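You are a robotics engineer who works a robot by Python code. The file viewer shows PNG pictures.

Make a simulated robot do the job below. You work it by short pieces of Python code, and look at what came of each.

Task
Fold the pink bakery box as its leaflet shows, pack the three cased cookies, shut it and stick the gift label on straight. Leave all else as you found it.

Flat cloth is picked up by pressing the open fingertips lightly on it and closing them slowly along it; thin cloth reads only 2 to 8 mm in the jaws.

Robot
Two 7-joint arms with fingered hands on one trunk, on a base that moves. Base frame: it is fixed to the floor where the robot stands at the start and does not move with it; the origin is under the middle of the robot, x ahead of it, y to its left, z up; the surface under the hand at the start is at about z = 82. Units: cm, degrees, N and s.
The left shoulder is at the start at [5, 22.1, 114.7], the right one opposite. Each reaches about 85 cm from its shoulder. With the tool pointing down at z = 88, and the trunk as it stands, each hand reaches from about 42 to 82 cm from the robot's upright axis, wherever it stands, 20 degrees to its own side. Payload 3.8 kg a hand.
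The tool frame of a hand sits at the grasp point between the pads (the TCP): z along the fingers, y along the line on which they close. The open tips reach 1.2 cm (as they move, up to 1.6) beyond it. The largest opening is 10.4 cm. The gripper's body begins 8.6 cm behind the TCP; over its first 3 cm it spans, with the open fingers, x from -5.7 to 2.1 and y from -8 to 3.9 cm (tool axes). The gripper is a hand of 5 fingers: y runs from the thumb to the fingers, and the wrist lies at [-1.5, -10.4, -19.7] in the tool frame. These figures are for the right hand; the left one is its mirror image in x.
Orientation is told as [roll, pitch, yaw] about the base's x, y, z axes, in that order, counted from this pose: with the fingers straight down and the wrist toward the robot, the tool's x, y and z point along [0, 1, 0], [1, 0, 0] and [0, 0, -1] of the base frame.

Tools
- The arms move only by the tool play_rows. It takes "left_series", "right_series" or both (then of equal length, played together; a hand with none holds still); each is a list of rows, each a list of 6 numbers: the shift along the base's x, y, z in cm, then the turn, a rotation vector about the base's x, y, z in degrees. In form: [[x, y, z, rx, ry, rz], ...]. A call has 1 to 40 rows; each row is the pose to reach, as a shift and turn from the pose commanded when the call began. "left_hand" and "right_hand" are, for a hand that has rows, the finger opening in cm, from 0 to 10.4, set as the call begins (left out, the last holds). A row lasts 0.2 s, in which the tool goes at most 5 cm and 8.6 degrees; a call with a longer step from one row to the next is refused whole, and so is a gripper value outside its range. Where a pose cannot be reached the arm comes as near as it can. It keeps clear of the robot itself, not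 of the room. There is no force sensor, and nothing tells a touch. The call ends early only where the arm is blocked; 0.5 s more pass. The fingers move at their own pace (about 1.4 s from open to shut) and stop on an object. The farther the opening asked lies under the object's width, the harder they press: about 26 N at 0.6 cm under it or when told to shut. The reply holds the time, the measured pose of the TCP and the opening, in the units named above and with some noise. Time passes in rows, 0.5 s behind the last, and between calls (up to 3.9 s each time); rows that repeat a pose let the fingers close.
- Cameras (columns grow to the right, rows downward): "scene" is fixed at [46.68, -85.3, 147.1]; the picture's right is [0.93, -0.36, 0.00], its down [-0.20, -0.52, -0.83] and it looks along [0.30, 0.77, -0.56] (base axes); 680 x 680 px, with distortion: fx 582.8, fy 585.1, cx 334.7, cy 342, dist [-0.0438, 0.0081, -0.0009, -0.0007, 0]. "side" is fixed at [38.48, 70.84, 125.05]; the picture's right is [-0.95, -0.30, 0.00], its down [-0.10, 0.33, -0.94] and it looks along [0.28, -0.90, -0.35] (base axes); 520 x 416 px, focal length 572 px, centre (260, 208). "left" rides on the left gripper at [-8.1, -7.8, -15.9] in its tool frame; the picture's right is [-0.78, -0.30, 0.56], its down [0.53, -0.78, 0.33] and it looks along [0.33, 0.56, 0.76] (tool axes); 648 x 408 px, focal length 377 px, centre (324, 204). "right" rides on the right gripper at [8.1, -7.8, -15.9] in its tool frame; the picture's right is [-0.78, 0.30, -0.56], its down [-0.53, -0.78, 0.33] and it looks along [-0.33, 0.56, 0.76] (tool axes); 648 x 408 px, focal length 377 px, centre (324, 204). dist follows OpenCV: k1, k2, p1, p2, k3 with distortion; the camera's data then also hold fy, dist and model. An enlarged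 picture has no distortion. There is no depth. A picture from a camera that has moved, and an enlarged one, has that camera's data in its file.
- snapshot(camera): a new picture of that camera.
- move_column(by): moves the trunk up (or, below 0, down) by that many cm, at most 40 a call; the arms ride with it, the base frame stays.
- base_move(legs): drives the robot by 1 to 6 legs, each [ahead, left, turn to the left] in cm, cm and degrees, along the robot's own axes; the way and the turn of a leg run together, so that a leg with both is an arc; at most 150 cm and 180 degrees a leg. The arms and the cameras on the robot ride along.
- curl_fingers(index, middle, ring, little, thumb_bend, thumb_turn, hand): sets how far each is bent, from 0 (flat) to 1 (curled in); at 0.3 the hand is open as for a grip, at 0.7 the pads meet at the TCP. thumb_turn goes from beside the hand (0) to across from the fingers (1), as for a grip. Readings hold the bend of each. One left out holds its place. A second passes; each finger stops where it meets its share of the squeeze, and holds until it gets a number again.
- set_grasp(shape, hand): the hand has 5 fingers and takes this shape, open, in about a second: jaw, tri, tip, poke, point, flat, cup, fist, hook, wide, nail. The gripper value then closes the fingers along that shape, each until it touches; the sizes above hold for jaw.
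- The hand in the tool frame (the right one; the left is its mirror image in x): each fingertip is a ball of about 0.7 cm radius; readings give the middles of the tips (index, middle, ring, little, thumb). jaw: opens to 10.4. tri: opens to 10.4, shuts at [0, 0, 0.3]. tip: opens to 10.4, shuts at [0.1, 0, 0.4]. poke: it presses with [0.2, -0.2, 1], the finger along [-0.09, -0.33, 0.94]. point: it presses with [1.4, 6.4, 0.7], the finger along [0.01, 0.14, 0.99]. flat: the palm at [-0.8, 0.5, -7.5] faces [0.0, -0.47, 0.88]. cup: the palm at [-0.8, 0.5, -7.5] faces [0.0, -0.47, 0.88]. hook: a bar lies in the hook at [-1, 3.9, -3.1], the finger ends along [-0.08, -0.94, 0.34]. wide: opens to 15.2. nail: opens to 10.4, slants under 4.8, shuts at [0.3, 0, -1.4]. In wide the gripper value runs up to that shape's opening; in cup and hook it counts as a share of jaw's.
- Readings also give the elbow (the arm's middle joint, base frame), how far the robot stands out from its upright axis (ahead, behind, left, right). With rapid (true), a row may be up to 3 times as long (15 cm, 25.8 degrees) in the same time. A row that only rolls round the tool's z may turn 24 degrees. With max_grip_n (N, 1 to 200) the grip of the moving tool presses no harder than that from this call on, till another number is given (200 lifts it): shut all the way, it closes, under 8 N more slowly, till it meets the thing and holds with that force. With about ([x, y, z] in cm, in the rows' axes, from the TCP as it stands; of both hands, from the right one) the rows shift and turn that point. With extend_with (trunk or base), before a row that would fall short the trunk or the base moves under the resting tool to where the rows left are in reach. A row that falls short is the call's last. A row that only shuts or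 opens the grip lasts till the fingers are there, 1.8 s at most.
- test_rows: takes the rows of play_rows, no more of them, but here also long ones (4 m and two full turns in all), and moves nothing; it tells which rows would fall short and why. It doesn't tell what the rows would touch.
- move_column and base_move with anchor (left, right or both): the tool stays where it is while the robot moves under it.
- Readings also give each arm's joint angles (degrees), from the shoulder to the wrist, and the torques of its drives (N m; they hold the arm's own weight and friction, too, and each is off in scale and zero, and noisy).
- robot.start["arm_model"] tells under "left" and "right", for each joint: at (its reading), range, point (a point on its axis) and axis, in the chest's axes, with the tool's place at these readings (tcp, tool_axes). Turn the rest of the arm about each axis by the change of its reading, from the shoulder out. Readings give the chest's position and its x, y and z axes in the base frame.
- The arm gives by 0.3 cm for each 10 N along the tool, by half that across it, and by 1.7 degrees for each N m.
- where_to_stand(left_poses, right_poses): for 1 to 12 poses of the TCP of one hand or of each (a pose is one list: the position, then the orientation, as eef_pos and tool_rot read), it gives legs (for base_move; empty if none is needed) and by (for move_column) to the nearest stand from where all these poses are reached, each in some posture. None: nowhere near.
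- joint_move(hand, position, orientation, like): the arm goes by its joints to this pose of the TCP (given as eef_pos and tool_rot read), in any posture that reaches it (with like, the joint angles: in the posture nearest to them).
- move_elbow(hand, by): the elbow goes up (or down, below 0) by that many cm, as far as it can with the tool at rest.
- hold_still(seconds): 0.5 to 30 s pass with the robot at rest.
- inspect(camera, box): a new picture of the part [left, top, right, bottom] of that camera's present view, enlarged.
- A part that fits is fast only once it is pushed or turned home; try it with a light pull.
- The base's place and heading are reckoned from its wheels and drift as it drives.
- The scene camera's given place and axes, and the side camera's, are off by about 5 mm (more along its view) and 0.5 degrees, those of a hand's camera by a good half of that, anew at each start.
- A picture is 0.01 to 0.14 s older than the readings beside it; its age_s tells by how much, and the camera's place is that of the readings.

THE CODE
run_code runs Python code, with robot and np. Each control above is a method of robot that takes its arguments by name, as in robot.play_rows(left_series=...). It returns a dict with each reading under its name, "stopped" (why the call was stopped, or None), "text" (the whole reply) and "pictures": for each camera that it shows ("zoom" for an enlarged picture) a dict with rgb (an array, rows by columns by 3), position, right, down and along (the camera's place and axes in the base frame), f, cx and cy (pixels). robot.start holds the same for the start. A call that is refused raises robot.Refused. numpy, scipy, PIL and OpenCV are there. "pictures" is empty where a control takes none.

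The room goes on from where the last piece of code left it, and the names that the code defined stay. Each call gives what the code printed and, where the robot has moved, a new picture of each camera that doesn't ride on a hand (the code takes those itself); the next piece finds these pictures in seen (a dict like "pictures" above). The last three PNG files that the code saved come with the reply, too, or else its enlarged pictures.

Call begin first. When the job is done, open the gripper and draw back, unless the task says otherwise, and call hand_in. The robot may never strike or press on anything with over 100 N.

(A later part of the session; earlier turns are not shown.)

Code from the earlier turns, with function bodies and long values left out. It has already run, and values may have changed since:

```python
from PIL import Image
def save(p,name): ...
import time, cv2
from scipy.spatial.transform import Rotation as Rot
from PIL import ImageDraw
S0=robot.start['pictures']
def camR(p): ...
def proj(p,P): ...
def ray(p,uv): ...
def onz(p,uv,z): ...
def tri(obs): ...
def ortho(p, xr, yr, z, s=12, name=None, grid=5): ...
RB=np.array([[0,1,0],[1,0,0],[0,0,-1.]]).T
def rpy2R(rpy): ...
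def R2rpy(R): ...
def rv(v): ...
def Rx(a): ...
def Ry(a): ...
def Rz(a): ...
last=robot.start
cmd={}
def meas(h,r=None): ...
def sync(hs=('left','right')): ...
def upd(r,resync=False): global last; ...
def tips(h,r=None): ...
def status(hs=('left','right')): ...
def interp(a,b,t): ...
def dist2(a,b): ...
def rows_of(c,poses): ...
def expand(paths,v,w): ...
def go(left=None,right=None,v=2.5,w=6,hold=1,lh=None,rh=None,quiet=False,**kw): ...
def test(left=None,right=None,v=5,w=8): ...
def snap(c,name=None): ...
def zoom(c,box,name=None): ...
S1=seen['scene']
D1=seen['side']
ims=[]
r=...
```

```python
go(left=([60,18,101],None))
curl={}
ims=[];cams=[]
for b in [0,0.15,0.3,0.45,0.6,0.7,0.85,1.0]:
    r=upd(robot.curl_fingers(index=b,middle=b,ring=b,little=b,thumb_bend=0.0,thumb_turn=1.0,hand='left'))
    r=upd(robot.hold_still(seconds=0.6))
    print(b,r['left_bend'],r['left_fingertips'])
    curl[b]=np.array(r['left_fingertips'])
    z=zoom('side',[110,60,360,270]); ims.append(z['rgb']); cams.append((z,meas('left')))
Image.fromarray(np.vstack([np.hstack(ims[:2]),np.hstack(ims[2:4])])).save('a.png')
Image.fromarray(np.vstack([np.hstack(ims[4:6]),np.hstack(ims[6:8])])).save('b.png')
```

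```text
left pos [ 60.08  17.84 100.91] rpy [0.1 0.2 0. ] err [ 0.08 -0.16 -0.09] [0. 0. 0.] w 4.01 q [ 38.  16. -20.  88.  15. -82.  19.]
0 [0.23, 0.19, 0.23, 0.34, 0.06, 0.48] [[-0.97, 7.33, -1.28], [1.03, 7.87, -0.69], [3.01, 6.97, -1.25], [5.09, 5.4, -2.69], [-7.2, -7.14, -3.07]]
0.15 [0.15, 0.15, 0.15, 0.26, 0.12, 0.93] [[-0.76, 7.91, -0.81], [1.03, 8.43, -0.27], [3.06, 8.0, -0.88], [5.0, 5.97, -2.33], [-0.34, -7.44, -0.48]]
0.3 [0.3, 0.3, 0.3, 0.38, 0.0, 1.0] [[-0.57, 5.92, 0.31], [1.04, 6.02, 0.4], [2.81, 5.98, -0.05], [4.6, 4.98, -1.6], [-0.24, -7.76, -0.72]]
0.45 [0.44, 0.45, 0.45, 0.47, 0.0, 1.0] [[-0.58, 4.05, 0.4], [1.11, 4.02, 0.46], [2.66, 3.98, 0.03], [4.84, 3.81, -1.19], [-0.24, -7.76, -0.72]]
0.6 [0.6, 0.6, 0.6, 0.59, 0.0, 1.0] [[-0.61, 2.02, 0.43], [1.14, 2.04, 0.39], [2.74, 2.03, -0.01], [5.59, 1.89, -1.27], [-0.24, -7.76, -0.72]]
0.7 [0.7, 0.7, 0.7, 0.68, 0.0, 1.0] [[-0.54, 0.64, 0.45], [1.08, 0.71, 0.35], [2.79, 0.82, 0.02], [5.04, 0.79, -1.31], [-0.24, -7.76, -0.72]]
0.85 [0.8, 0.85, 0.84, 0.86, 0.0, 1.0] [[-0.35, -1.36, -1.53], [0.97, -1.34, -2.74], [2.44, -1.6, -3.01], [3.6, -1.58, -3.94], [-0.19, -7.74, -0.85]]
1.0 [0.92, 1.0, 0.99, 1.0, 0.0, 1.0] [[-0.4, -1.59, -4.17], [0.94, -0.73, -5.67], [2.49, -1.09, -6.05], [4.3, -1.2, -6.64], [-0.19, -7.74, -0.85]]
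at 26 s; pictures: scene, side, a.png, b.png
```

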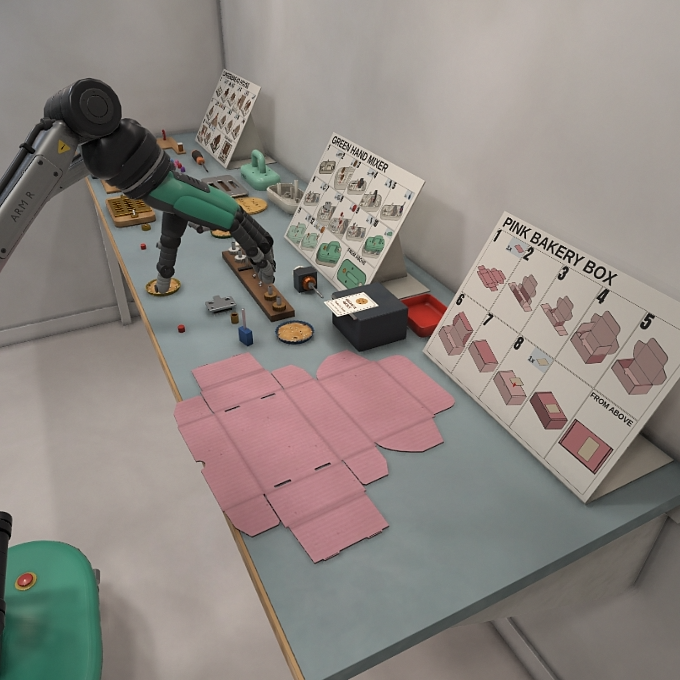

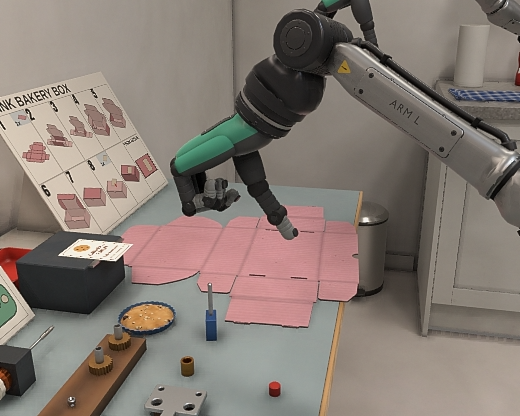

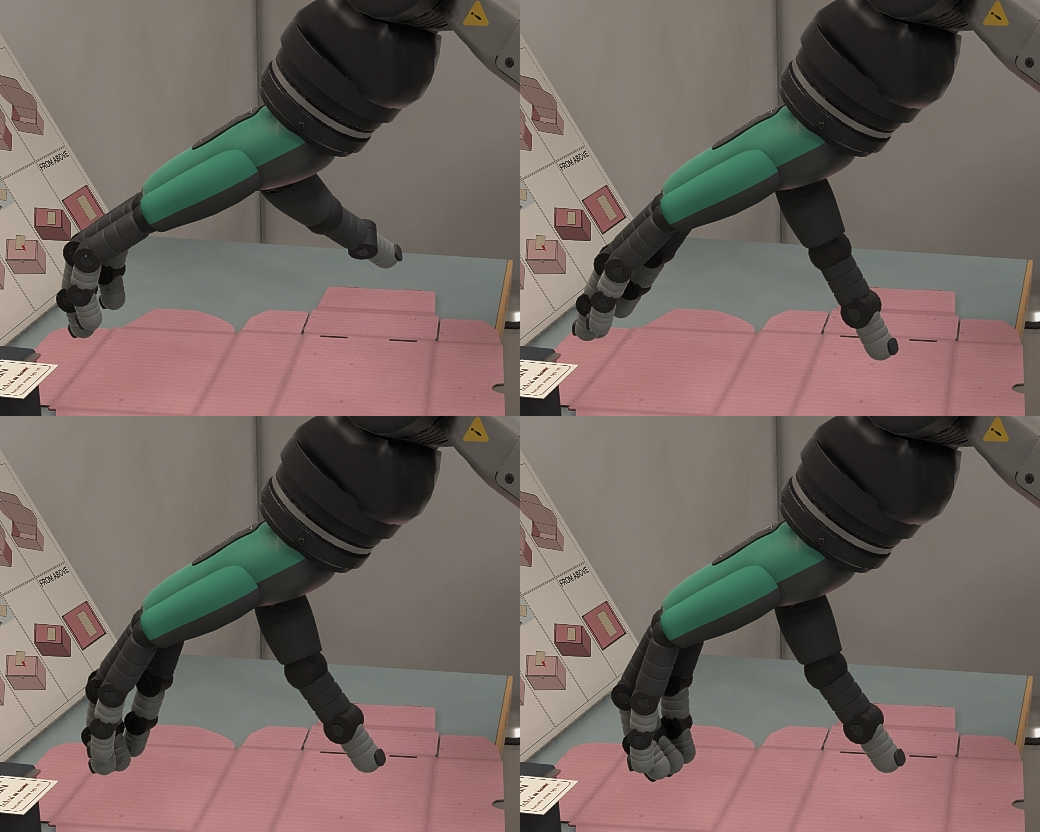

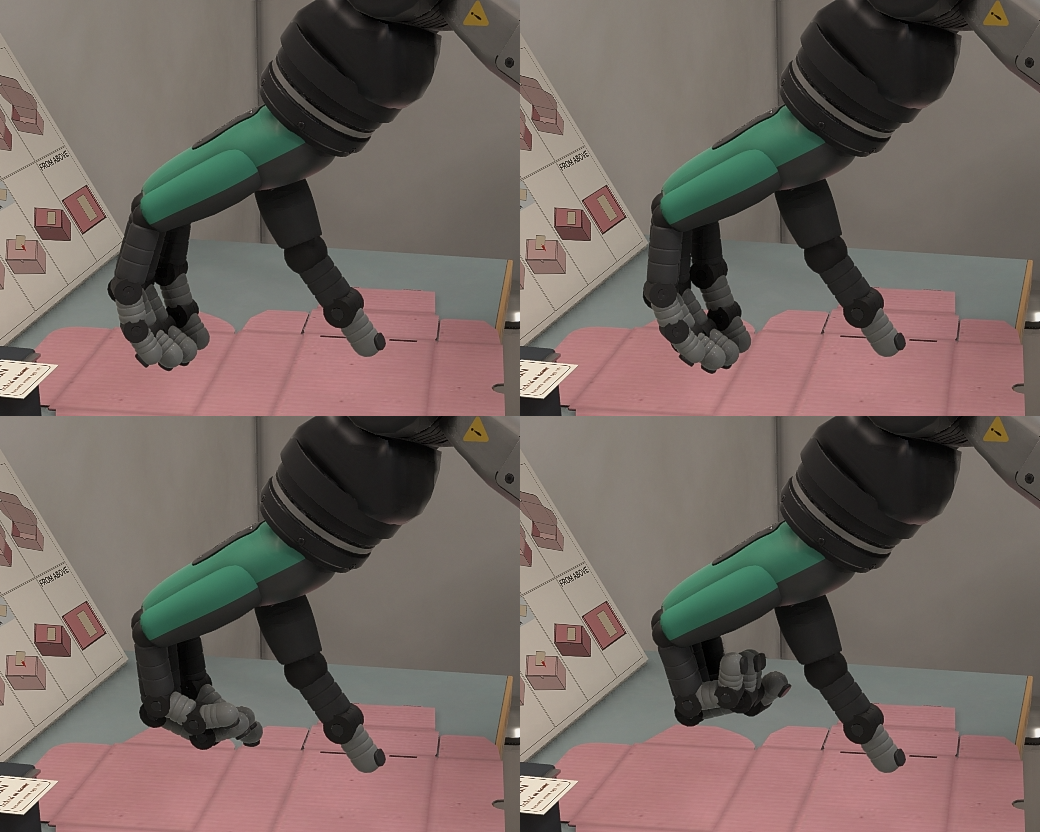

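```python
r=upd(robot.set_grasp(shape='jaw',hand='left'))
go(left=([52,20,114],None),right=([52,-22,114],None))
r=upd(robot.base_move(legs=[[4,-29,5]]),True); print(r['text'])
L1=snap('left','a.png'); R1=snap('right','b.png')
```

```text
left pos [ 52.1   19.99 114.19] rpy [0.  0.1 0. ] err [ 0.1  -0.01  0.19] [-0.1 -0.1  0. ] w 10.37 q [  41.   20.  -14.  111.   22. -108.   20.]
right pos [ 51.96 -21.83 114.14] rpy [0.1 0.  0.2] err [-0.04  0.17  0.14] [ 0.  -0.3  0.1] w 10.36 q [ 49.  43. -29. 111.  43. -96.  36.]
t: 31.2
left_eef_pos: [55.12, -3.22, 114.21]
left_tool_rot: [0.1, 0.2, 4.9]
left_width: 10.37
left_shape: jaw
left_bend: [0.3, 0.3, 0.3, 0.33, 0.3, 0.97]
left_fingertips: [[-0.58, 5.81, 0.31], [1.07, 5.91, 0.39], [2.68, 6.0, -0.01], [4.28, 5.38, -1.82], [-0.04, -6.03, 0.08]]
left_joint angles: [41.4, 20.5, -13.9, 110.6, 21.6, -107.5, 20.5]
left_joint torques: [13.08, 1.15, 3.72, 4.97, -0.25, 0.88, 0.12]
left_elbow: [23.92, 5.72, 110.06]
right_eef_pos: [58.59, -44.94, 114.1]
right_tool_rot: [0.2, 0.2, 5.0]
right_width: 10.36
right_shape: jaw
right_bend: [0.3, 0.3, 0.3, 0.3, 0.3, 0.97]
right_fingertips: [[0.61, 5.84, 0.28], [-1.02, 5.95, 0.39], [-2.81, 5.88, 0.03], [-4.28, 5.72, -1.87], [0.04, -5.89, 0.19]]
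right_joint angles: [49.0, 42.7, -29.1, 111.0, 42.7, -96.2, 35.5]
right_joint torques: [9.68, 3.18, 6.95, 5.02, -0.48, 0.75, 0.14]
right_elbow: [28.3, -66.55, 116.05]
trunk travel left (down, up): [-36.4, 9.3]
robot x, y, heading: [4.54, -27.34, 4.7]
stands out: [59.7, 34.1, 38.5, 48.8]
chest position: [2.67, -27.69, 129.35]
chest axes: [[0.9961, 0.0846, -0.0243], [-0.0847, 0.9964, 0.0], [0.0242, 0.0021, 0.9997]]
at 31 s; pictures: scene, side, a.png, b.png
```

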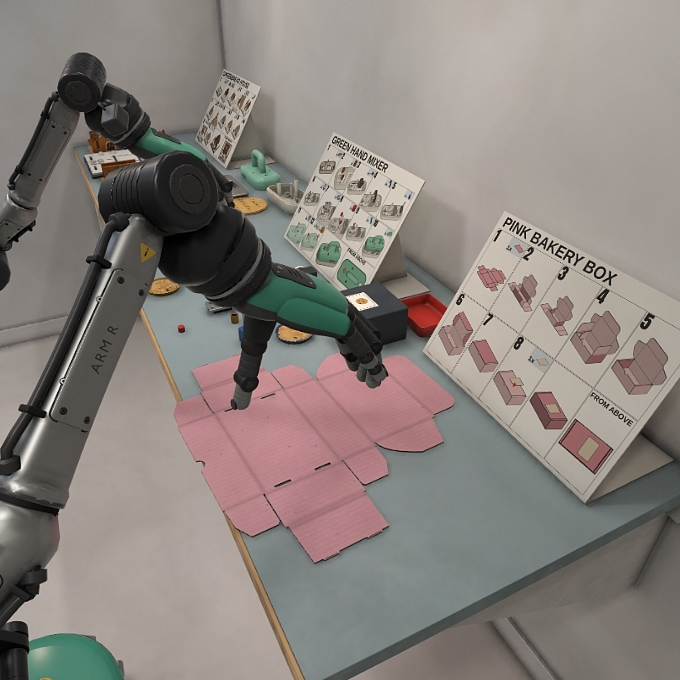

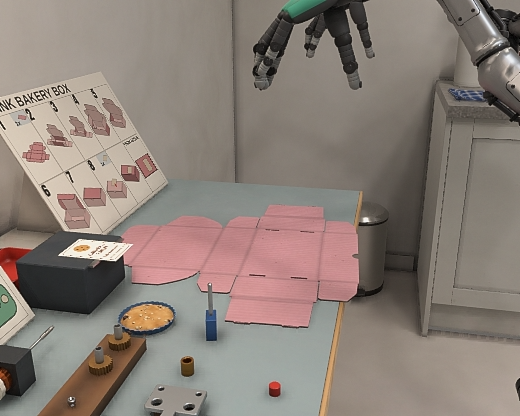

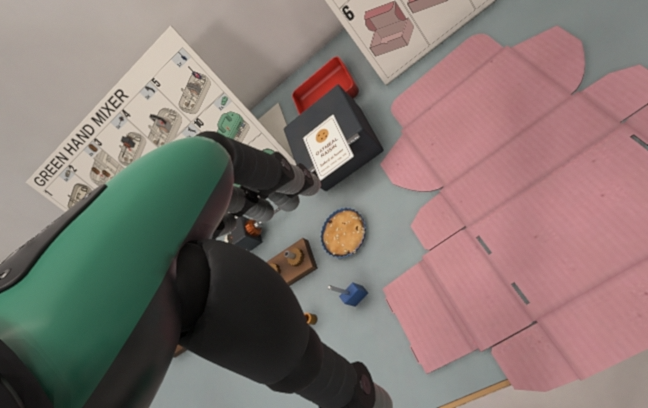

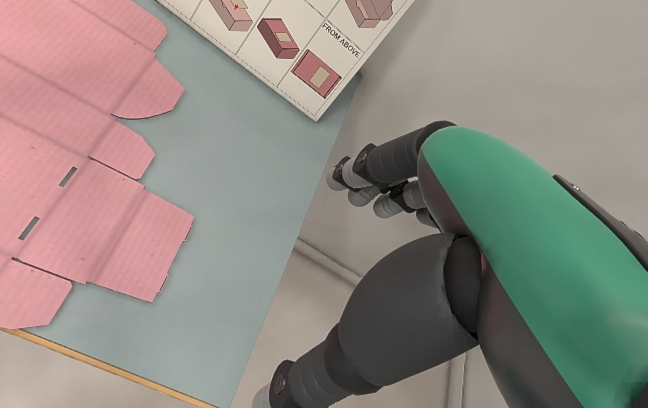

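```python
CAM={'left':(np.array([-8.1,-7.8,-15.9]),np.array([0.33,0.56,0.76])),'right':(np.array([8.1,-7.8,-15.9]),np.array([-0.33,0.56,0.76]))}
views=[]
def shot(h):
    r=upd(robot.hold_still(seconds=0.5))
    p=snap(h); p['hand']=h; p['pose']=meas(h); return p
def sheet(ims,name,cols=2):
    ims=[i['rgb'] if isinstance(i,dict) else np.array(i) for i in ims]
    H=max(i.shape[0] for i in ims); W=max(i.shape[1] for i in ims)
    rows=(len(ims)+cols-1)//cols; out=np.zeros((H*rows,W*cols,3),np.uint8)
    for k,i in enumerate(ims): out[(k//cols)*H:(k//cols)*H+i.shape[0],(k%cols)*W:(k%cols)*W+i.shape[1]]=i[...,:3]
    Image.fromarray(out).save(name)
go(left=([52,10,114],rpy2R([0,0,5])))
for p,e in [([57,-24,110],[0,5,5]),([60,-26,104],[0,15,50]),([58,-25,100],[10,10,20]),([62,-24,108],[0,15,85])]:
    if not go(right=(p,rpy2R(e))): break
    views.append(shot('right'))
go(right=([55,-50,112],rpy2R([0,0,20])))
for p,e in [([56,-10,110],[0,5,5]),([62,-10,104],[0,15,-35]),([58,-11,100],[-10,10,-5]),([64,-12,108],[0,15,-70])]:
    if not go(left=(p,rpy2R(e))): break
    views.append(shot('left'))
sheet(views[:4],'a.png'); sheet(views[4:],'b.png')
```

```text
left pos [ 52.01  10.12 113.92] rpy [-0.1  0.3  4.9] err [ 0.01  0.12 -0.08] [-0.1  0.3 -0.1] w 10.37 q [  33.   32.    4.  110.   33. -104.    8.]
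right pos [ 56.98 -23.95 110.02] rpy [-0.1  4.8  4.8] err [-0.02  0.05  0.02] [-0.1 -0.2 -0.2] w 10.36 q [  58.   13.  -48.   96.   27. -102.   50.]
right pos [ 59.94 -25.87 103.93] rpy [ 0.  14.6 50. ] err [-0.06  0.13 -0.07] [ 0.3 -0.3 -0. ] w 10.36 q [ 61.  14. -48.  75.  52. -88.  -3.]
right pos [ 58.11 -24.8  100.15] rpy [ 9.8  9.8 20.1] err [0.11 0.2  0.15] [-0.1 -0.3  0.1] w 10.36 q [ 49.  18. -46.  89.  39. -82.  34.]
right pos [ 61.92 -23.83 107.93] rpy [ 0.1 14.9 85.2] err [-0.08  0.17 -0.07] [0.1 0.1 0.2] w 10.36 q [ 73.   5. -48.  53.  65. -92. -43.]
right pos [ 54.89 -49.94 112.17] rpy [-0.1  0.1 19.9] err [-0.11  0.06  0.17] [-0.1  0.1 -0.1] w 10.39 q [ 35.  57. -18. 117.  59. -84.  19.]
left pos [ 56.07  -9.96 110.09] rpy [-0.2  5.   5. ] err [0.07 0.04 0.09] [-0.2 -0.   0. ] w 10.37 q [  42.   14.  -22.  105.   17. -107.   26.]
left pos [ 61.87  -9.97 104.14] rpy [ -0.1  14.8 -35.2] err [-0.13  0.03  0.14] [-0.2 -0.1 -0.2] w 10.37 q [ 54.  13. -27.  71.  39. -94. -16.]
left pos [ 58.12 -10.95  99.9 ] rpy [-10.    9.9  -5.1] err [ 0.12  0.05 -0.1 ] [-0.  -0.1 -0.1] w 10.37 q [ 36.  14. -20.  92.  28. -90.  18.]
left pos [ 64.17 -12.05 108.  ] rpy [ -0.4  15.1 -70.1] err [ 0.17 -0.05  0.  ] [-0.   0.4  0. ] w 10.37 q [ 71.   8. -35.  48.  56. -95. -51.]
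at 58 s; pictures: scene, side, a.png, b.png
```

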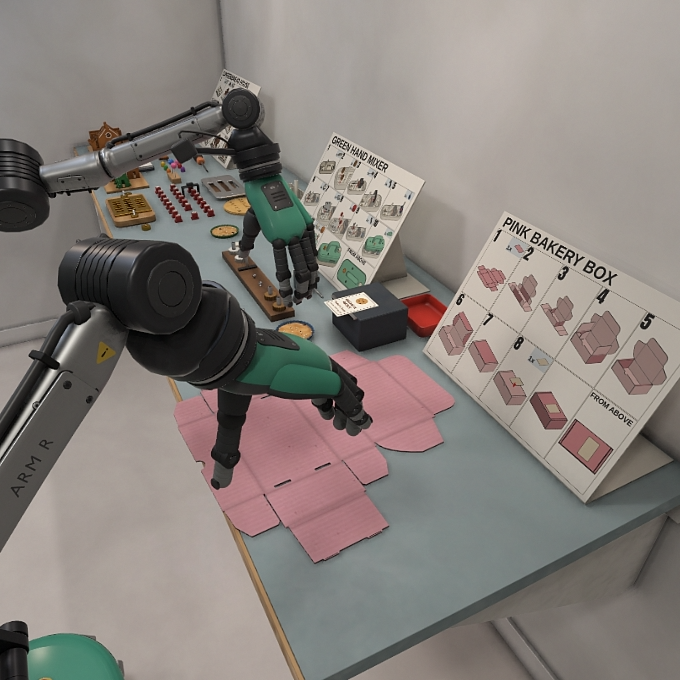

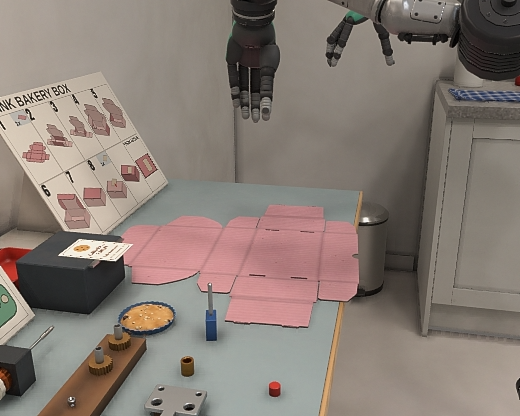

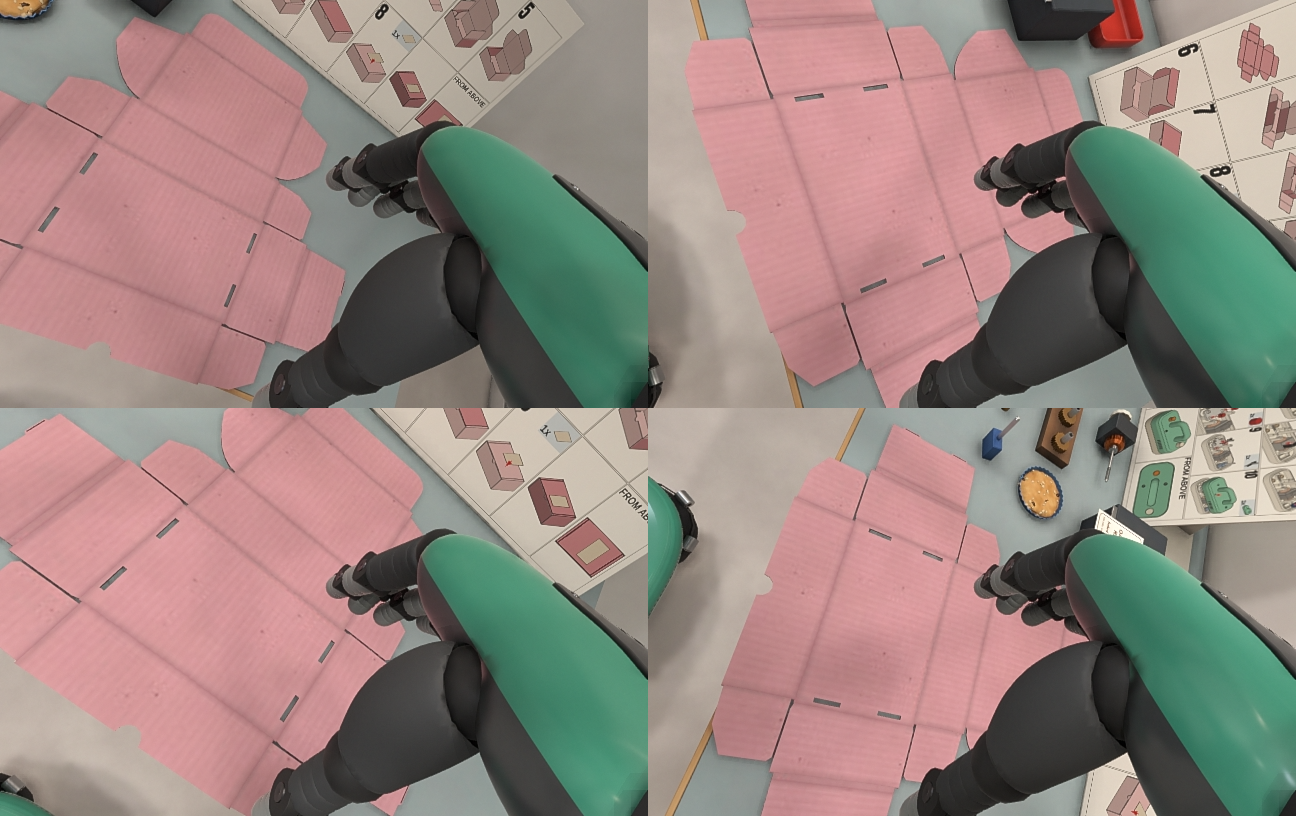

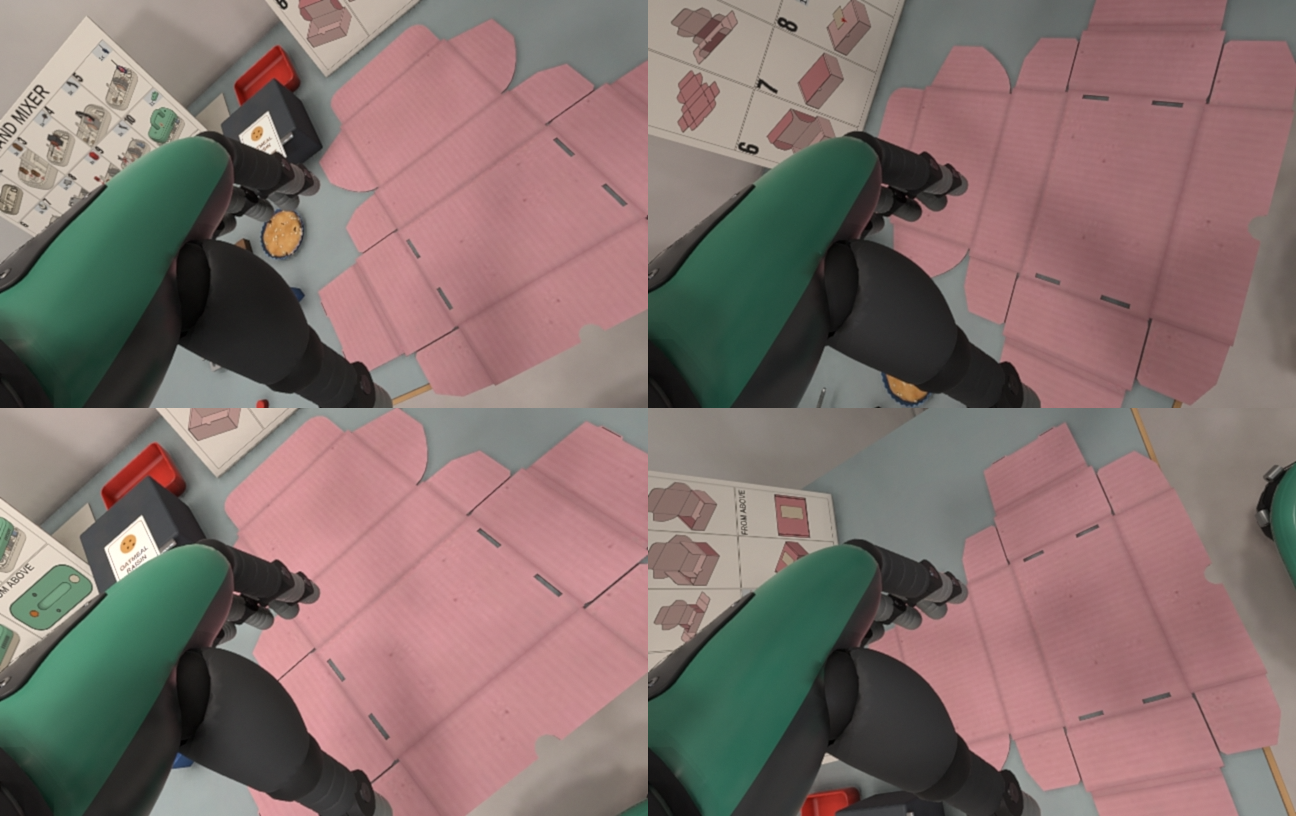

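```python
from scipy.optimize import least_squares
from scipy import ndimage as ndi
guess=[[(49,219),(88,163),(230,296),(251,243)],[(161,97),(227,88),(225,285),(285,261)],[(113,170),(168,120),(290,300),(326,243)],[(232,126),(284,148),(179,294),(241,307)],
[(445,298),(413,248),(614,195),(564,147)],[(467,301),(399,279),(519,103),(448,97)],[(379,318),(336,262),(548,177),(489,129)],[(508,290),(443,307),(439,122),(385,148)]]
def slotc(p,uv,R=20):
    im=p['rgb'].astype(float); f=im[...,0]
    u,v=int(uv[0]),int(uv[1]); sub=f[v-R:v+R+1,u-R:u+R+1]; bg=np.median(sub)
    m=sub<bg*0.8; lab,n=ndi.label(m)
    d=ndi.distance_transform_edt(~m,return_indices=True)[1]; k=lab[d[0][R,R],d[1][R,R]]
    mm=lab==k; yy,xx=np.nonzero(mm)
    return np.array([u-R+xx.mean(),v-R+yy.mean()])
obs=[[slotc(p,g) for g in gs] for p,gs in zip(views,guess)]
def adj(p,d):
    q=dict(p); R=camR(p)
    q['position']=np.array(p['position'])+d[:3]@R
    Rn=Rot.from_rotvec(d[3:6],degrees=True).as_matrix()@R
    q['right'],q['down'],q['along']=Rn
    return q
def res(x):
    P=x[:12].reshape(4,3); out=[]
    for i,(p,o) in enumerate(zip(views,obs)):
        d=x[12:18] if p['hand']=='right' else x[18:24]
        out+=list((proj(adj(p,d),P)-0.5-np.array(o)).ravel()/0.8)
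    out+=list(x[12:24]/0.3)+list((P[:,2]-P[:,2].mean())/0.03)
    return np.array(out)
P0=np.array([tri([(p,o[k]) for p,o in zip(views,obs)])[0] for k in range(4)]); print(P0)
s=least_squares(res,np.r_[P0.ravel(),np.zeros(12)]); print(s.x[:12].reshape(4,3),s.x[12:].reshape(2,6),np.std(s.fun[:64])*0.8)
DC={'right':s.x[12:18],'left':s.x[18:24]}; SL=s.x[:12].reshape(4,3)
print(np.sqrt(np.diag(np.linalg.inv(s.jac.T@s.jac))))
```

```text
[[ 56.913  -8.541  82.613]
 [ 63.573  -7.482  82.822]
 [ 60.242 -27.966  81.919]
 [ 67.005 -26.796  82.09 ]]
[[ 57.188  -9.015  82.882]
 [ 63.772  -7.903  82.883]
 [ 60.392 -27.93   82.888]
 [ 66.99  -26.818  82.887]] [[-0.022 -0.033  0.861  0.215 -0.399  0.274]
 [-0.085 -0.125  0.267 -0.189 -0.128  0.405]] 0.6075732843263745
[0.051 0.1   0.338 0.079 0.107 0.338 0.056 0.087 0.338 0.096 0.08  0.338 0.138 0.158 0.161 0.203 0.207 0.178 0.138 0.152 0.166 0.206 0.201 0.177]
at 58 s; pictures: none, as the robot has not moved
```

```python
AM=robot.start['arm_model']
def chest(r=None):
    r=r or last
    return np.array(r['chest position']),np.array(r['chest axes']).T
def fk(h,q,r=None,ch=None):
    m=AM[h]; c,C=ch or chest(r)
    R=np.eye(3); t=np.zeros(3); pts=[]; axs=[]
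    for i in range(7):
        p=R@np.array(m['point'][i])+t; a=R@np.array(m['axis'][i]); a/=np.linalg.norm(a)
        pts.append(c+C@p); axs.append(C@a)
        Ri=Rot.from_rotvec(a*np.radians(q[i]-m['at'][i])).as_matrix()
        R=Ri@R; t=Ri@(t-p)+p
    return c+C@(R@np.array(m['tcp'])+t), C@R@np.array(m['tool_axes']).T, np.array(pts), np.array(axs)
for h in ('left','right'):
    p,R,_,_=fk(h,last[h+'_joint angles']); print(p,R2rpy(R),meas(h)[0],last[h+'_tool_rot'])
def setshape(h,sh):
    upd(robot.set_grasp(shape=sh,hand=h)); upd(robot.hold_still(seconds=1.0))
def curlf(h,i=None,m=None,r=None,l=None,tb=None,tt=None,n=3):
    kw={k:v for k,v in dict(index=i,middle=m,ring=r,little=l,thumb_bend=tb,thumb_turn=tt).items() if v is not None}
    prev=None
    for k in range(n):
        upd(robot.curl_fingers(hand=h,**kw)); cur=np.array(last[h+'_fingertips'])
        if prev is not None and np.abs(cur-prev).max()<0.1: break
        prev=cur
    print(h,last[h+'_bend'],last[h+'_fingertips'])
setshape('left','poke'); print(last['left_fingertips'])
go(left=([62,-15,90],rpy2R([0,0,-20])))
go(left=([62,-15,84.8],None),v=1.5)
for z in np.arange(84.6,82.5,-0.2):
    go(left=([62,-15,z],None),hold=2,quiet=True)
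    t=tips('left')[0]; print(round(z,2),last['left_eef_pos'],t,last['left_fingertips'][0],last['left_joint torques'])
    if t[2]-(z-0.47)>0.35: break
```

```text
[ 63.988 -12.167 107.985] [ -0.222  14.942 -69.933] [ 64.17 -12.02 108.02] [-0.2, 14.9, -69.8]
[ 54.799 -50.036 112.149] [-0.068 -0.1   19.937] [ 54.93 -50.02 112.08] [-0.1, -0.1, 20.0]
[[-0.29, -0.28, 0.22], [0.96, -0.25, -4.7], [2.5, -0.89, -5.45], [3.67, -0.9, -6.32], [-0.62, -0.39, -4.16]]
left pos [ 62.28 -14.87  90.03] rpy [ -0.2   0.  -20.2] err [0.28 0.13 0.03] [-0.2  0.1 -0.2] w 0.01 q [ 36.  15. -34.  77.  28. -62.   4.]
left pos [ 62.19 -14.93  84.64] rpy [ -0.1   0.1 -20.3] err [ 0.19  0.07 -0.16] [-0.1  0.1 -0.3] w 0.01 q [ 34.  13. -36.  70.  27. -54.   2.]
84.6 [62.15, -14.95, 84.49] [ 62.078 -15.201  84.14 ] [-0.26, 0.02, 0.35] [14.22, -1.3, 3.03, 7.55, 0.01, 0.9, 0.07]
84.4 [62.01, -14.94, 84.44] [ 61.938 -15.191  84.09 ] [-0.26, 0.02, 0.35] [13.82, -0.7, 3.5, 7.51, 0.0, 0.9, 0.09]
84.2 [62.04, -14.88, 84.21] [ 61.968 -15.131  83.86 ] [-0.26, 0.02, 0.35] [13.35, -1.65, 3.22, 7.77, 0.06, 0.85, 0.11]
84.0 [62.03, -14.99, 83.83] [ 61.958 -15.241  83.48 ] [-0.26, 0.02, 0.35] [13.02, -1.28, 3.25, 7.78, 0.0, 0.83, 0.11]
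83.8 [61.95, -14.91, 83.7] [ 61.878 -15.161  83.35 ] [-0.26, 0.02, 0.35] [13.79, -1.59, 3.14, 7.66, 0.0, 1.02, 0.07]
83.6 [62.0, -14.94, 83.5] [ 61.928 -15.191  83.15 ] [-0.26, 0.02, 0.35] [13.07, -1.18, 3.04, 7.35, 0.06, 0.97, 0.19]
83.4 [62.08, -14.98, 83.39] [ 61.982 -15.158  83.06 ] [-0.2, -0.03, 0.33] [12.88, -2.22, 3.05, 7.1, 0.01, 0.82, 0.01]
83.2 [62.11, -14.99, 83.36] [ 61.805 -15.209  83.141] [-0.31, -0.21, 0.22] [12.24, -0.34, 2.54, 6.67, -0.01, 0.68, 0.02]
at 70 s; pictures: scene, side
```

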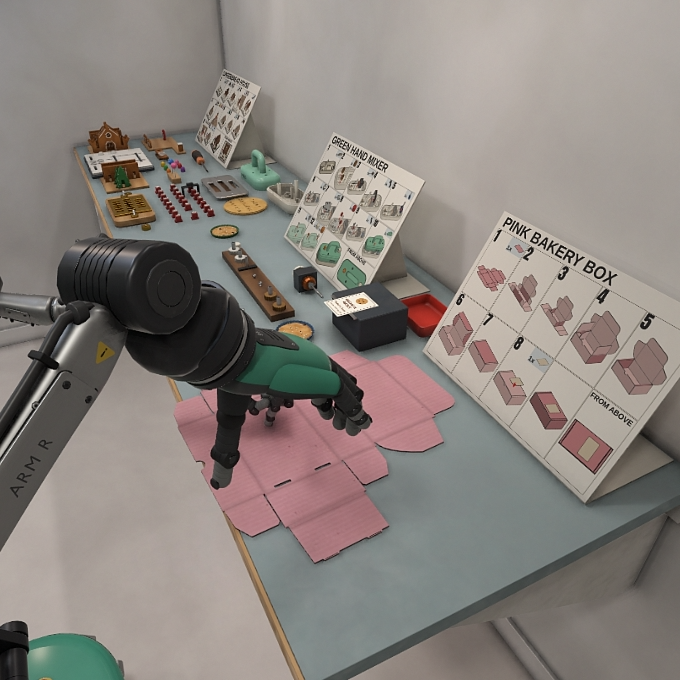

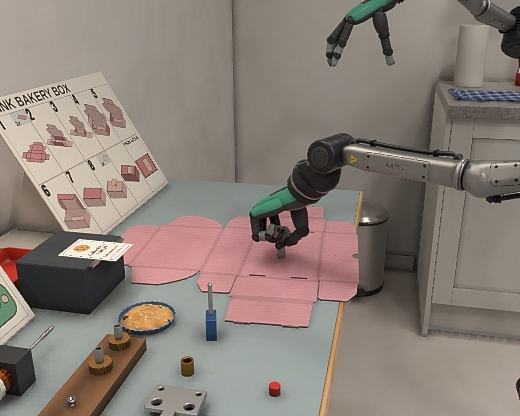

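```python
go(left=([62,-15,90],None),v=1.5)
go(left=([56,5,108],rpy2R([0,0,-10])))
ZT=82.05; ZB=82.3
def res2(x): return np.r_[res(x),(x[:12].reshape(4,3)[:,2]-82.27)/0.03]
s=least_squares(res2,s.x); print(s.x[:12].reshape(4,3),s.x[12:].reshape(2,6),np.std(s.fun[:64])*0.8)
DC={'right':s.x[12:18],'left':s.x[18:24]}; SL=s.x[:12].reshape(4,3)
c=SL.mean(0); d=(SL[0]+SL[1]-SL[2]-SL[3]); yaw=np.degrees(np.arctan2(d[1],d[0]))-90; print(c,yaw,np.linalg.norm(d)/2)
BOX=[np.array([c[0],c[1],ZT]),yaw]
def B(X,Y=None,Z=None):
    P=np.array(X if Y is None else [X,Y,Z],float)
    return BOX[0]+P@Rz(BOX[1]).T
def Bi(P): return (np.array(P)-BOX[0])@Rz(BOX[1])
def orthoB(p,xr,yr,z,s=12,name=None,grid=5):
    q=dict(p); q['position']=Bi(p['position'])
    for k in ('right','down','along'): q[k]=np.array(p[k])@Rz(BOX[1])
    return ortho(q,xr,yr,z,s,name,grid)
V=[adj(p,DC[p['hand']]) for p in views]
orthoB(V[0],(-16,36),(-28,28),0.25,20,'a.png',2)
orthoB(V[6],(-16,36),(-28,28),0.25,20,'b.png',2)
orthoB(V[3],(-16,36),(-28,28),0.25,20,'c.png',2)
```

```text
left pos [ 61.96 -14.76  89.83] rpy [ -0.1   0.1 -20.2] err [-0.04  0.24 -0.17] [-0.1  0.1 -0.2] w 0.01 q [ 35.  15. -34.  78.  27. -62.   4.]
left pos [ 56.12   5.08 107.89] rpy [  0.   -0.2 -10.1] err [ 0.12  0.08 -0.11] [-0.  -0.2 -0.1] w 0.01 q [ 34.  40. -13. 103.  46. -86.   5.]
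[[ 57.196  -8.86   82.27 ]
 [ 63.878  -7.735  82.27 ]
 [ 60.443 -28.06   82.273]
 [ 67.136 -26.931  82.272]] [[-0.009  0.071  0.878  0.193 -0.283  0.22 ]
 [-0.145 -0.06   0.295 -0.154 -0.237  0.399]] 0.6375544455369817
[ 62.163 -17.897  82.271] 9.61669730840245 19.471786796886715
at 74 s; pictures: scene, side, a.png, b.png, c.png
```

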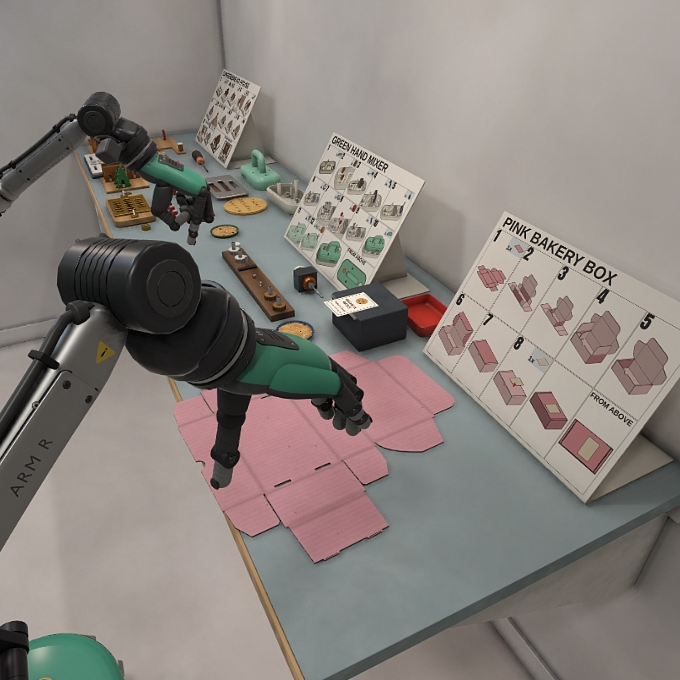

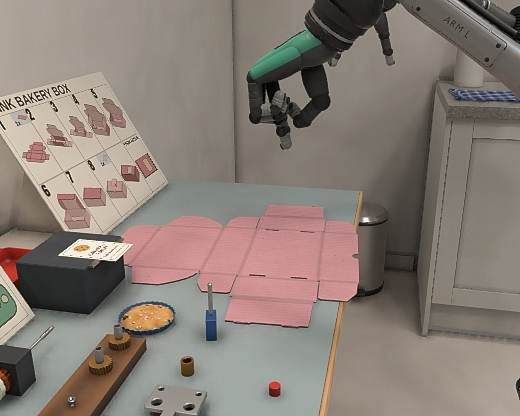

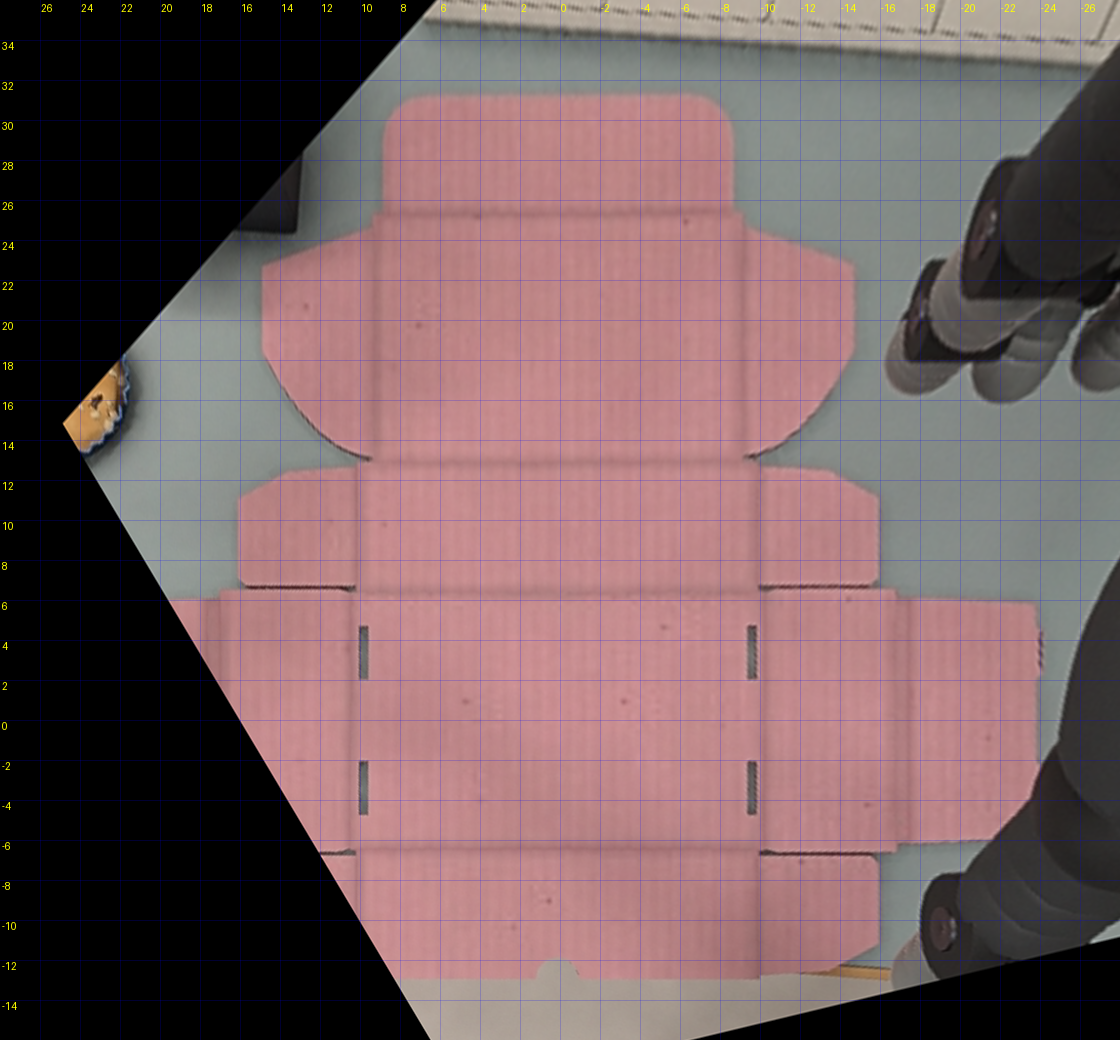

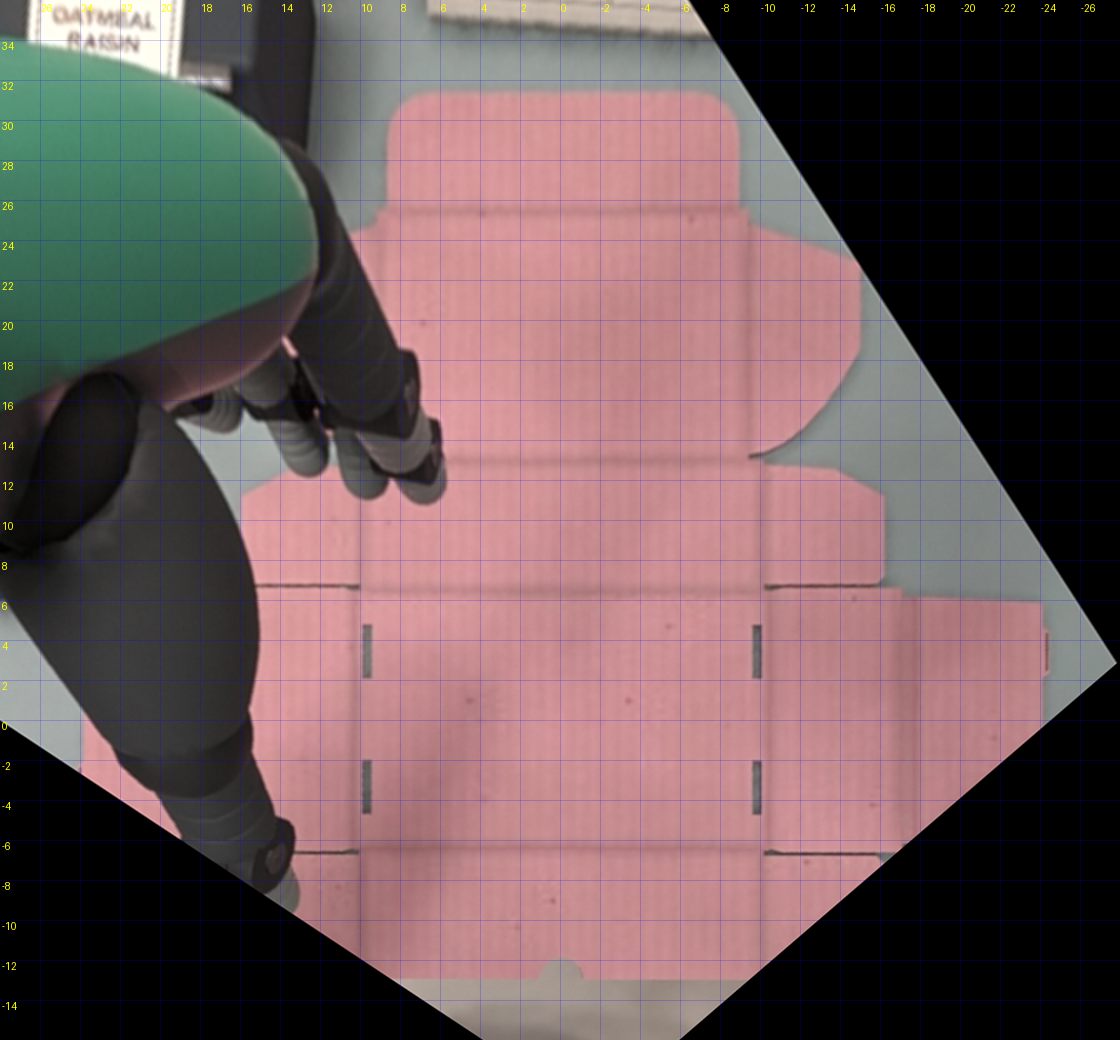

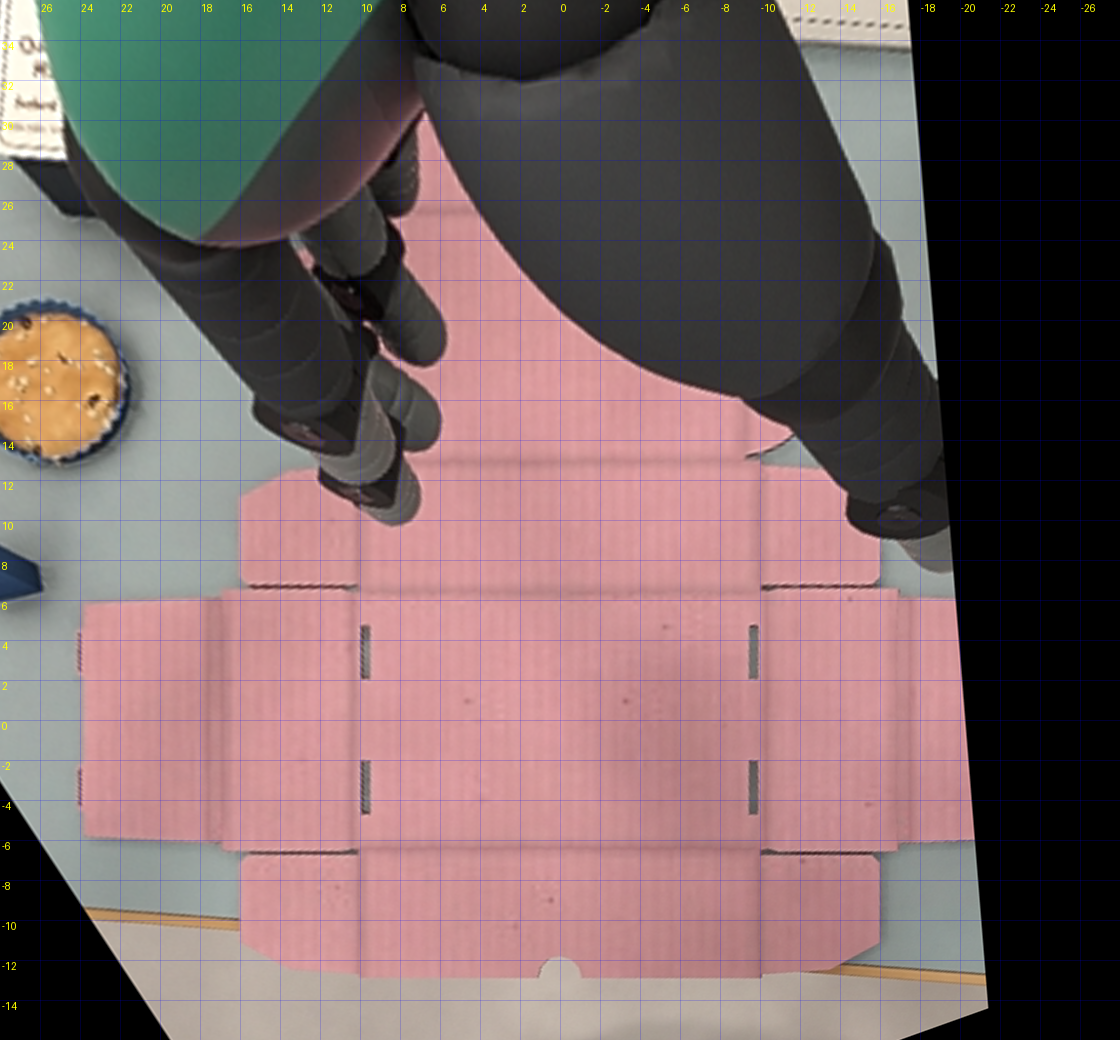

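```python
def mir(poly,s): return [(x,y*s) for x,y in poly]
PAN={}  # name: (parent, hinge point, hinge axis, polygon)
PAN['base']=(None,None,None,[(-6.4,-10.3),(6.4,-10.3),(6.4,10.3),(-6.4,10.3)])
PAN['F']=('base',(-6.4,0),(0,1,0),[(-6.4,-10.05),(-6.4,10.05),(-12.95,10.05),(-12.95,1.1),(-12.2,0.75),(-11.85,0),(-12.2,-0.75),(-12.95,-1.1),(-12.95,-10.05)])
PAN['K']=('base',(6.4,0),(0,-1,0),[(6.4,-10.05),(6.4,10.05),(13,10.05),(13,-10.05)])
PAN['lid']=('K',(13,0),(0,-1,0),[(13,-9.2),(13,9.2),(25.45,9.2),(25.45,-9.2)])
PAN['T']=('lid',(25.45,0),(0,-1,0),[(25.45,-8.8),(25.45,8.8),(29.6,8.8),(30.85,8.25),(31.35,7),(31.35,-7),(30.85,-8.25),(29.6,-8.8)])
for n,sg in (('L',1),('R',-1)):
    ax=(sg,0,0)
    PAN['Fe'+n]=('F',(0,10.05*sg),ax,mir([(-6.75,10.05),(-6.75,15.7),(-7.1,16.05),(-11.1,16.05),(-12.5,13.6),(-12.7,10.05)],sg))
    PAN['Ke'+n]=('K',(0,10.05*sg),ax,mir([(6.8,10.05),(6.8,15.7),(7.15,16.05),(11.2,16.05),(12.55,13.6),(12.75,10.05)],sg))
    PAN['O'+n]=('base',(0,10.3*sg),ax,mir([(-6.55,10.3),(6.55,10.3),(6.55,16.85),(-6.55,16.85)],sg))
    PAN['S'+n]=('O'+n,(0,16.85*sg),ax,mir([(-6.15,16.85),(6.15,16.85),(6.15,17.55),(-6.15,17.55)],sg))
    PAN['I'+n]=('S'+n,(0,17.55*sg),ax,mir([(-6.15,17.55),(6.15,17.55),(5.9,24),(4.55,24),(4.4,24.3),(2.4,24.3),(2.25,24),(-2.25,24),(-2.4,24.3),(-4.4,24.3),(-4.55,24),(-5.9,24)],sg))
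    PAN['W'+n]=('lid',(0,9.2*sg),ax,mir([(13.2,9.2),(13.5,10.6),(14.5,12.1),(16.2,13.6),(18.5,14.95),(22.8,14.95),(24.7,9.2)],sg))
HZ=0.2
ANG={k:0. for k in PAN}
def ptf(n,A):
    par,hp,ax,_=PAN[n]
    if par is None: return np.eye(3),np.zeros(3)
    Rp,tp=ptf(par,A); Ri=rv(np.array(ax,float)*A.get(n,0)); p=np.array([hp[0],hp[1],HZ])
    return Rp@Ri, Rp@(p-Ri@p)+tp
def ppt(n,xy,A=None,off=0.):
    A=ANG if A is None else A
    R,t=ptf(n,A); xy=np.atleast_2d(np.array(xy,float))
    return np.c_[xy,np.full(len(xy),HZ+off)]@R.T+t
def overlay(p,A=None,name=None,extra=None,scale=1):
    I=Image.fromarray(p['rgb']); 
    if scale!=1: I=I.resize((int(I.width*scale),int(I.height*scale)),Image.BICUBIC)
    d=ImageDraw.Draw(I,'RGBA')
    for n in PAN:
        uv=proj(p,B(ppt(n,PAN[n][3],A)))*scale
        if uv.min()<-5000: continue
        d.line([tuple(x) for x in np.vstack([uv,uv[:1]])-0.5],fill=(0,255,255,150))
    if extra is not None:
        for u,v in proj(p,extra)*scale: d.ellipse([u-2,v-2,u+2,v+2],fill=(255,255,0,255))
    if name: I.save(name)
    return I
# outline points for calibration
from matplotlib.path import Path as MP
```

```text
Traceback (most recent call last):
  File "code14", line 41, in <module>
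    from matplotlib.path import Path as MP
ModuleNotFoundError: No module named 'matplotlib'
at 74 s; pictures: none, as the robot has not moved
```

```python
def pinkness(rgb):
    f=rgb.astype(np.float32)+1
    return (f[...,0]-f[...,1])/(f[...,0]+f[...,1])
def ispink(rgb):
    f=rgb.astype(np.float32)+1
    return (pinkness(rgb)>0.085)&(f[...,2]>f[...,1]*0.93)&(f[...,0]>70)
def outline_pts():
    s=20; im=np.zeros((60*s,60*s),np.uint8)
    for n in PAN:
        pl=np.array(PAN[n][3]); cv2.fillPoly(im,[np.round(np.c_[(pl[:,1]+30)*s,(pl[:,0]+20)*s]).astype(np.int32)],255)
    im=cv2.morphologyEx(im,cv2.MORPH_CLOSE,np.ones((9,9),np.uint8))
    c=max(cv2.findContours(im,cv2.RETR_EXTERNAL,cv2.CHAIN_APPROX_NONE)[0],key=len)[::10,0]
    return np.c_[c[:,1]/s-20,c[:,0]/s-30,np.full(len(c),0.22)]
OP=outline_pts()
def sdist(p):
    m=ispink(p['rgb']); m=ndi.binary_closing(m,iterations=2); m=ndi.binary_fill_holes(m)
    return np.where(m,-(ndi.distance_transform_edt(m)-0.5),ndi.distance_transform_edt(~m)-0.5)
def calib(p):
    D=sdist(p); W=B(OP)
    def f(d):
        uv=proj(adj(p,d),W)-0.5
        return np.r_[ndi.map_coordinates(D,[uv[:,1],uv[:,0]],order=1,mode='nearest')/4,d/np.array([.6,.6,1,.6,.6,.6])]
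    s=least_squares(f,np.zeros(6),loss='soft_l1',f_scale=0.5,diff_step=None,x_scale=1); print(s.x,np.median(np.abs(s.fun[:-6]))*4); return s.x
DC['scene']=calib(S1); DC['side']=calib(D1)
def cam(c,name=None):
    p=adj(snap(c,name),DC[c]); return p
def zoomc(c,box,name=None):
    return adj(zoom(c,box,name),DC[c])
z=zoomc('scene',[160,320,470,630]); overlay(z,name='a.png')
z=zoomc('side',[110,180,370,350]); overlay(z,name='b.png',scale=1.6)
```

```text
[ 0.092  0.209 -0.994  0.135  0.341  0.293] 0.2494751757406562
[ 0.522  0.45  -0.41   0.134  0.434 -0.038] 0.30867846989126185
at 74 s; pictures: a.png, b.png
```

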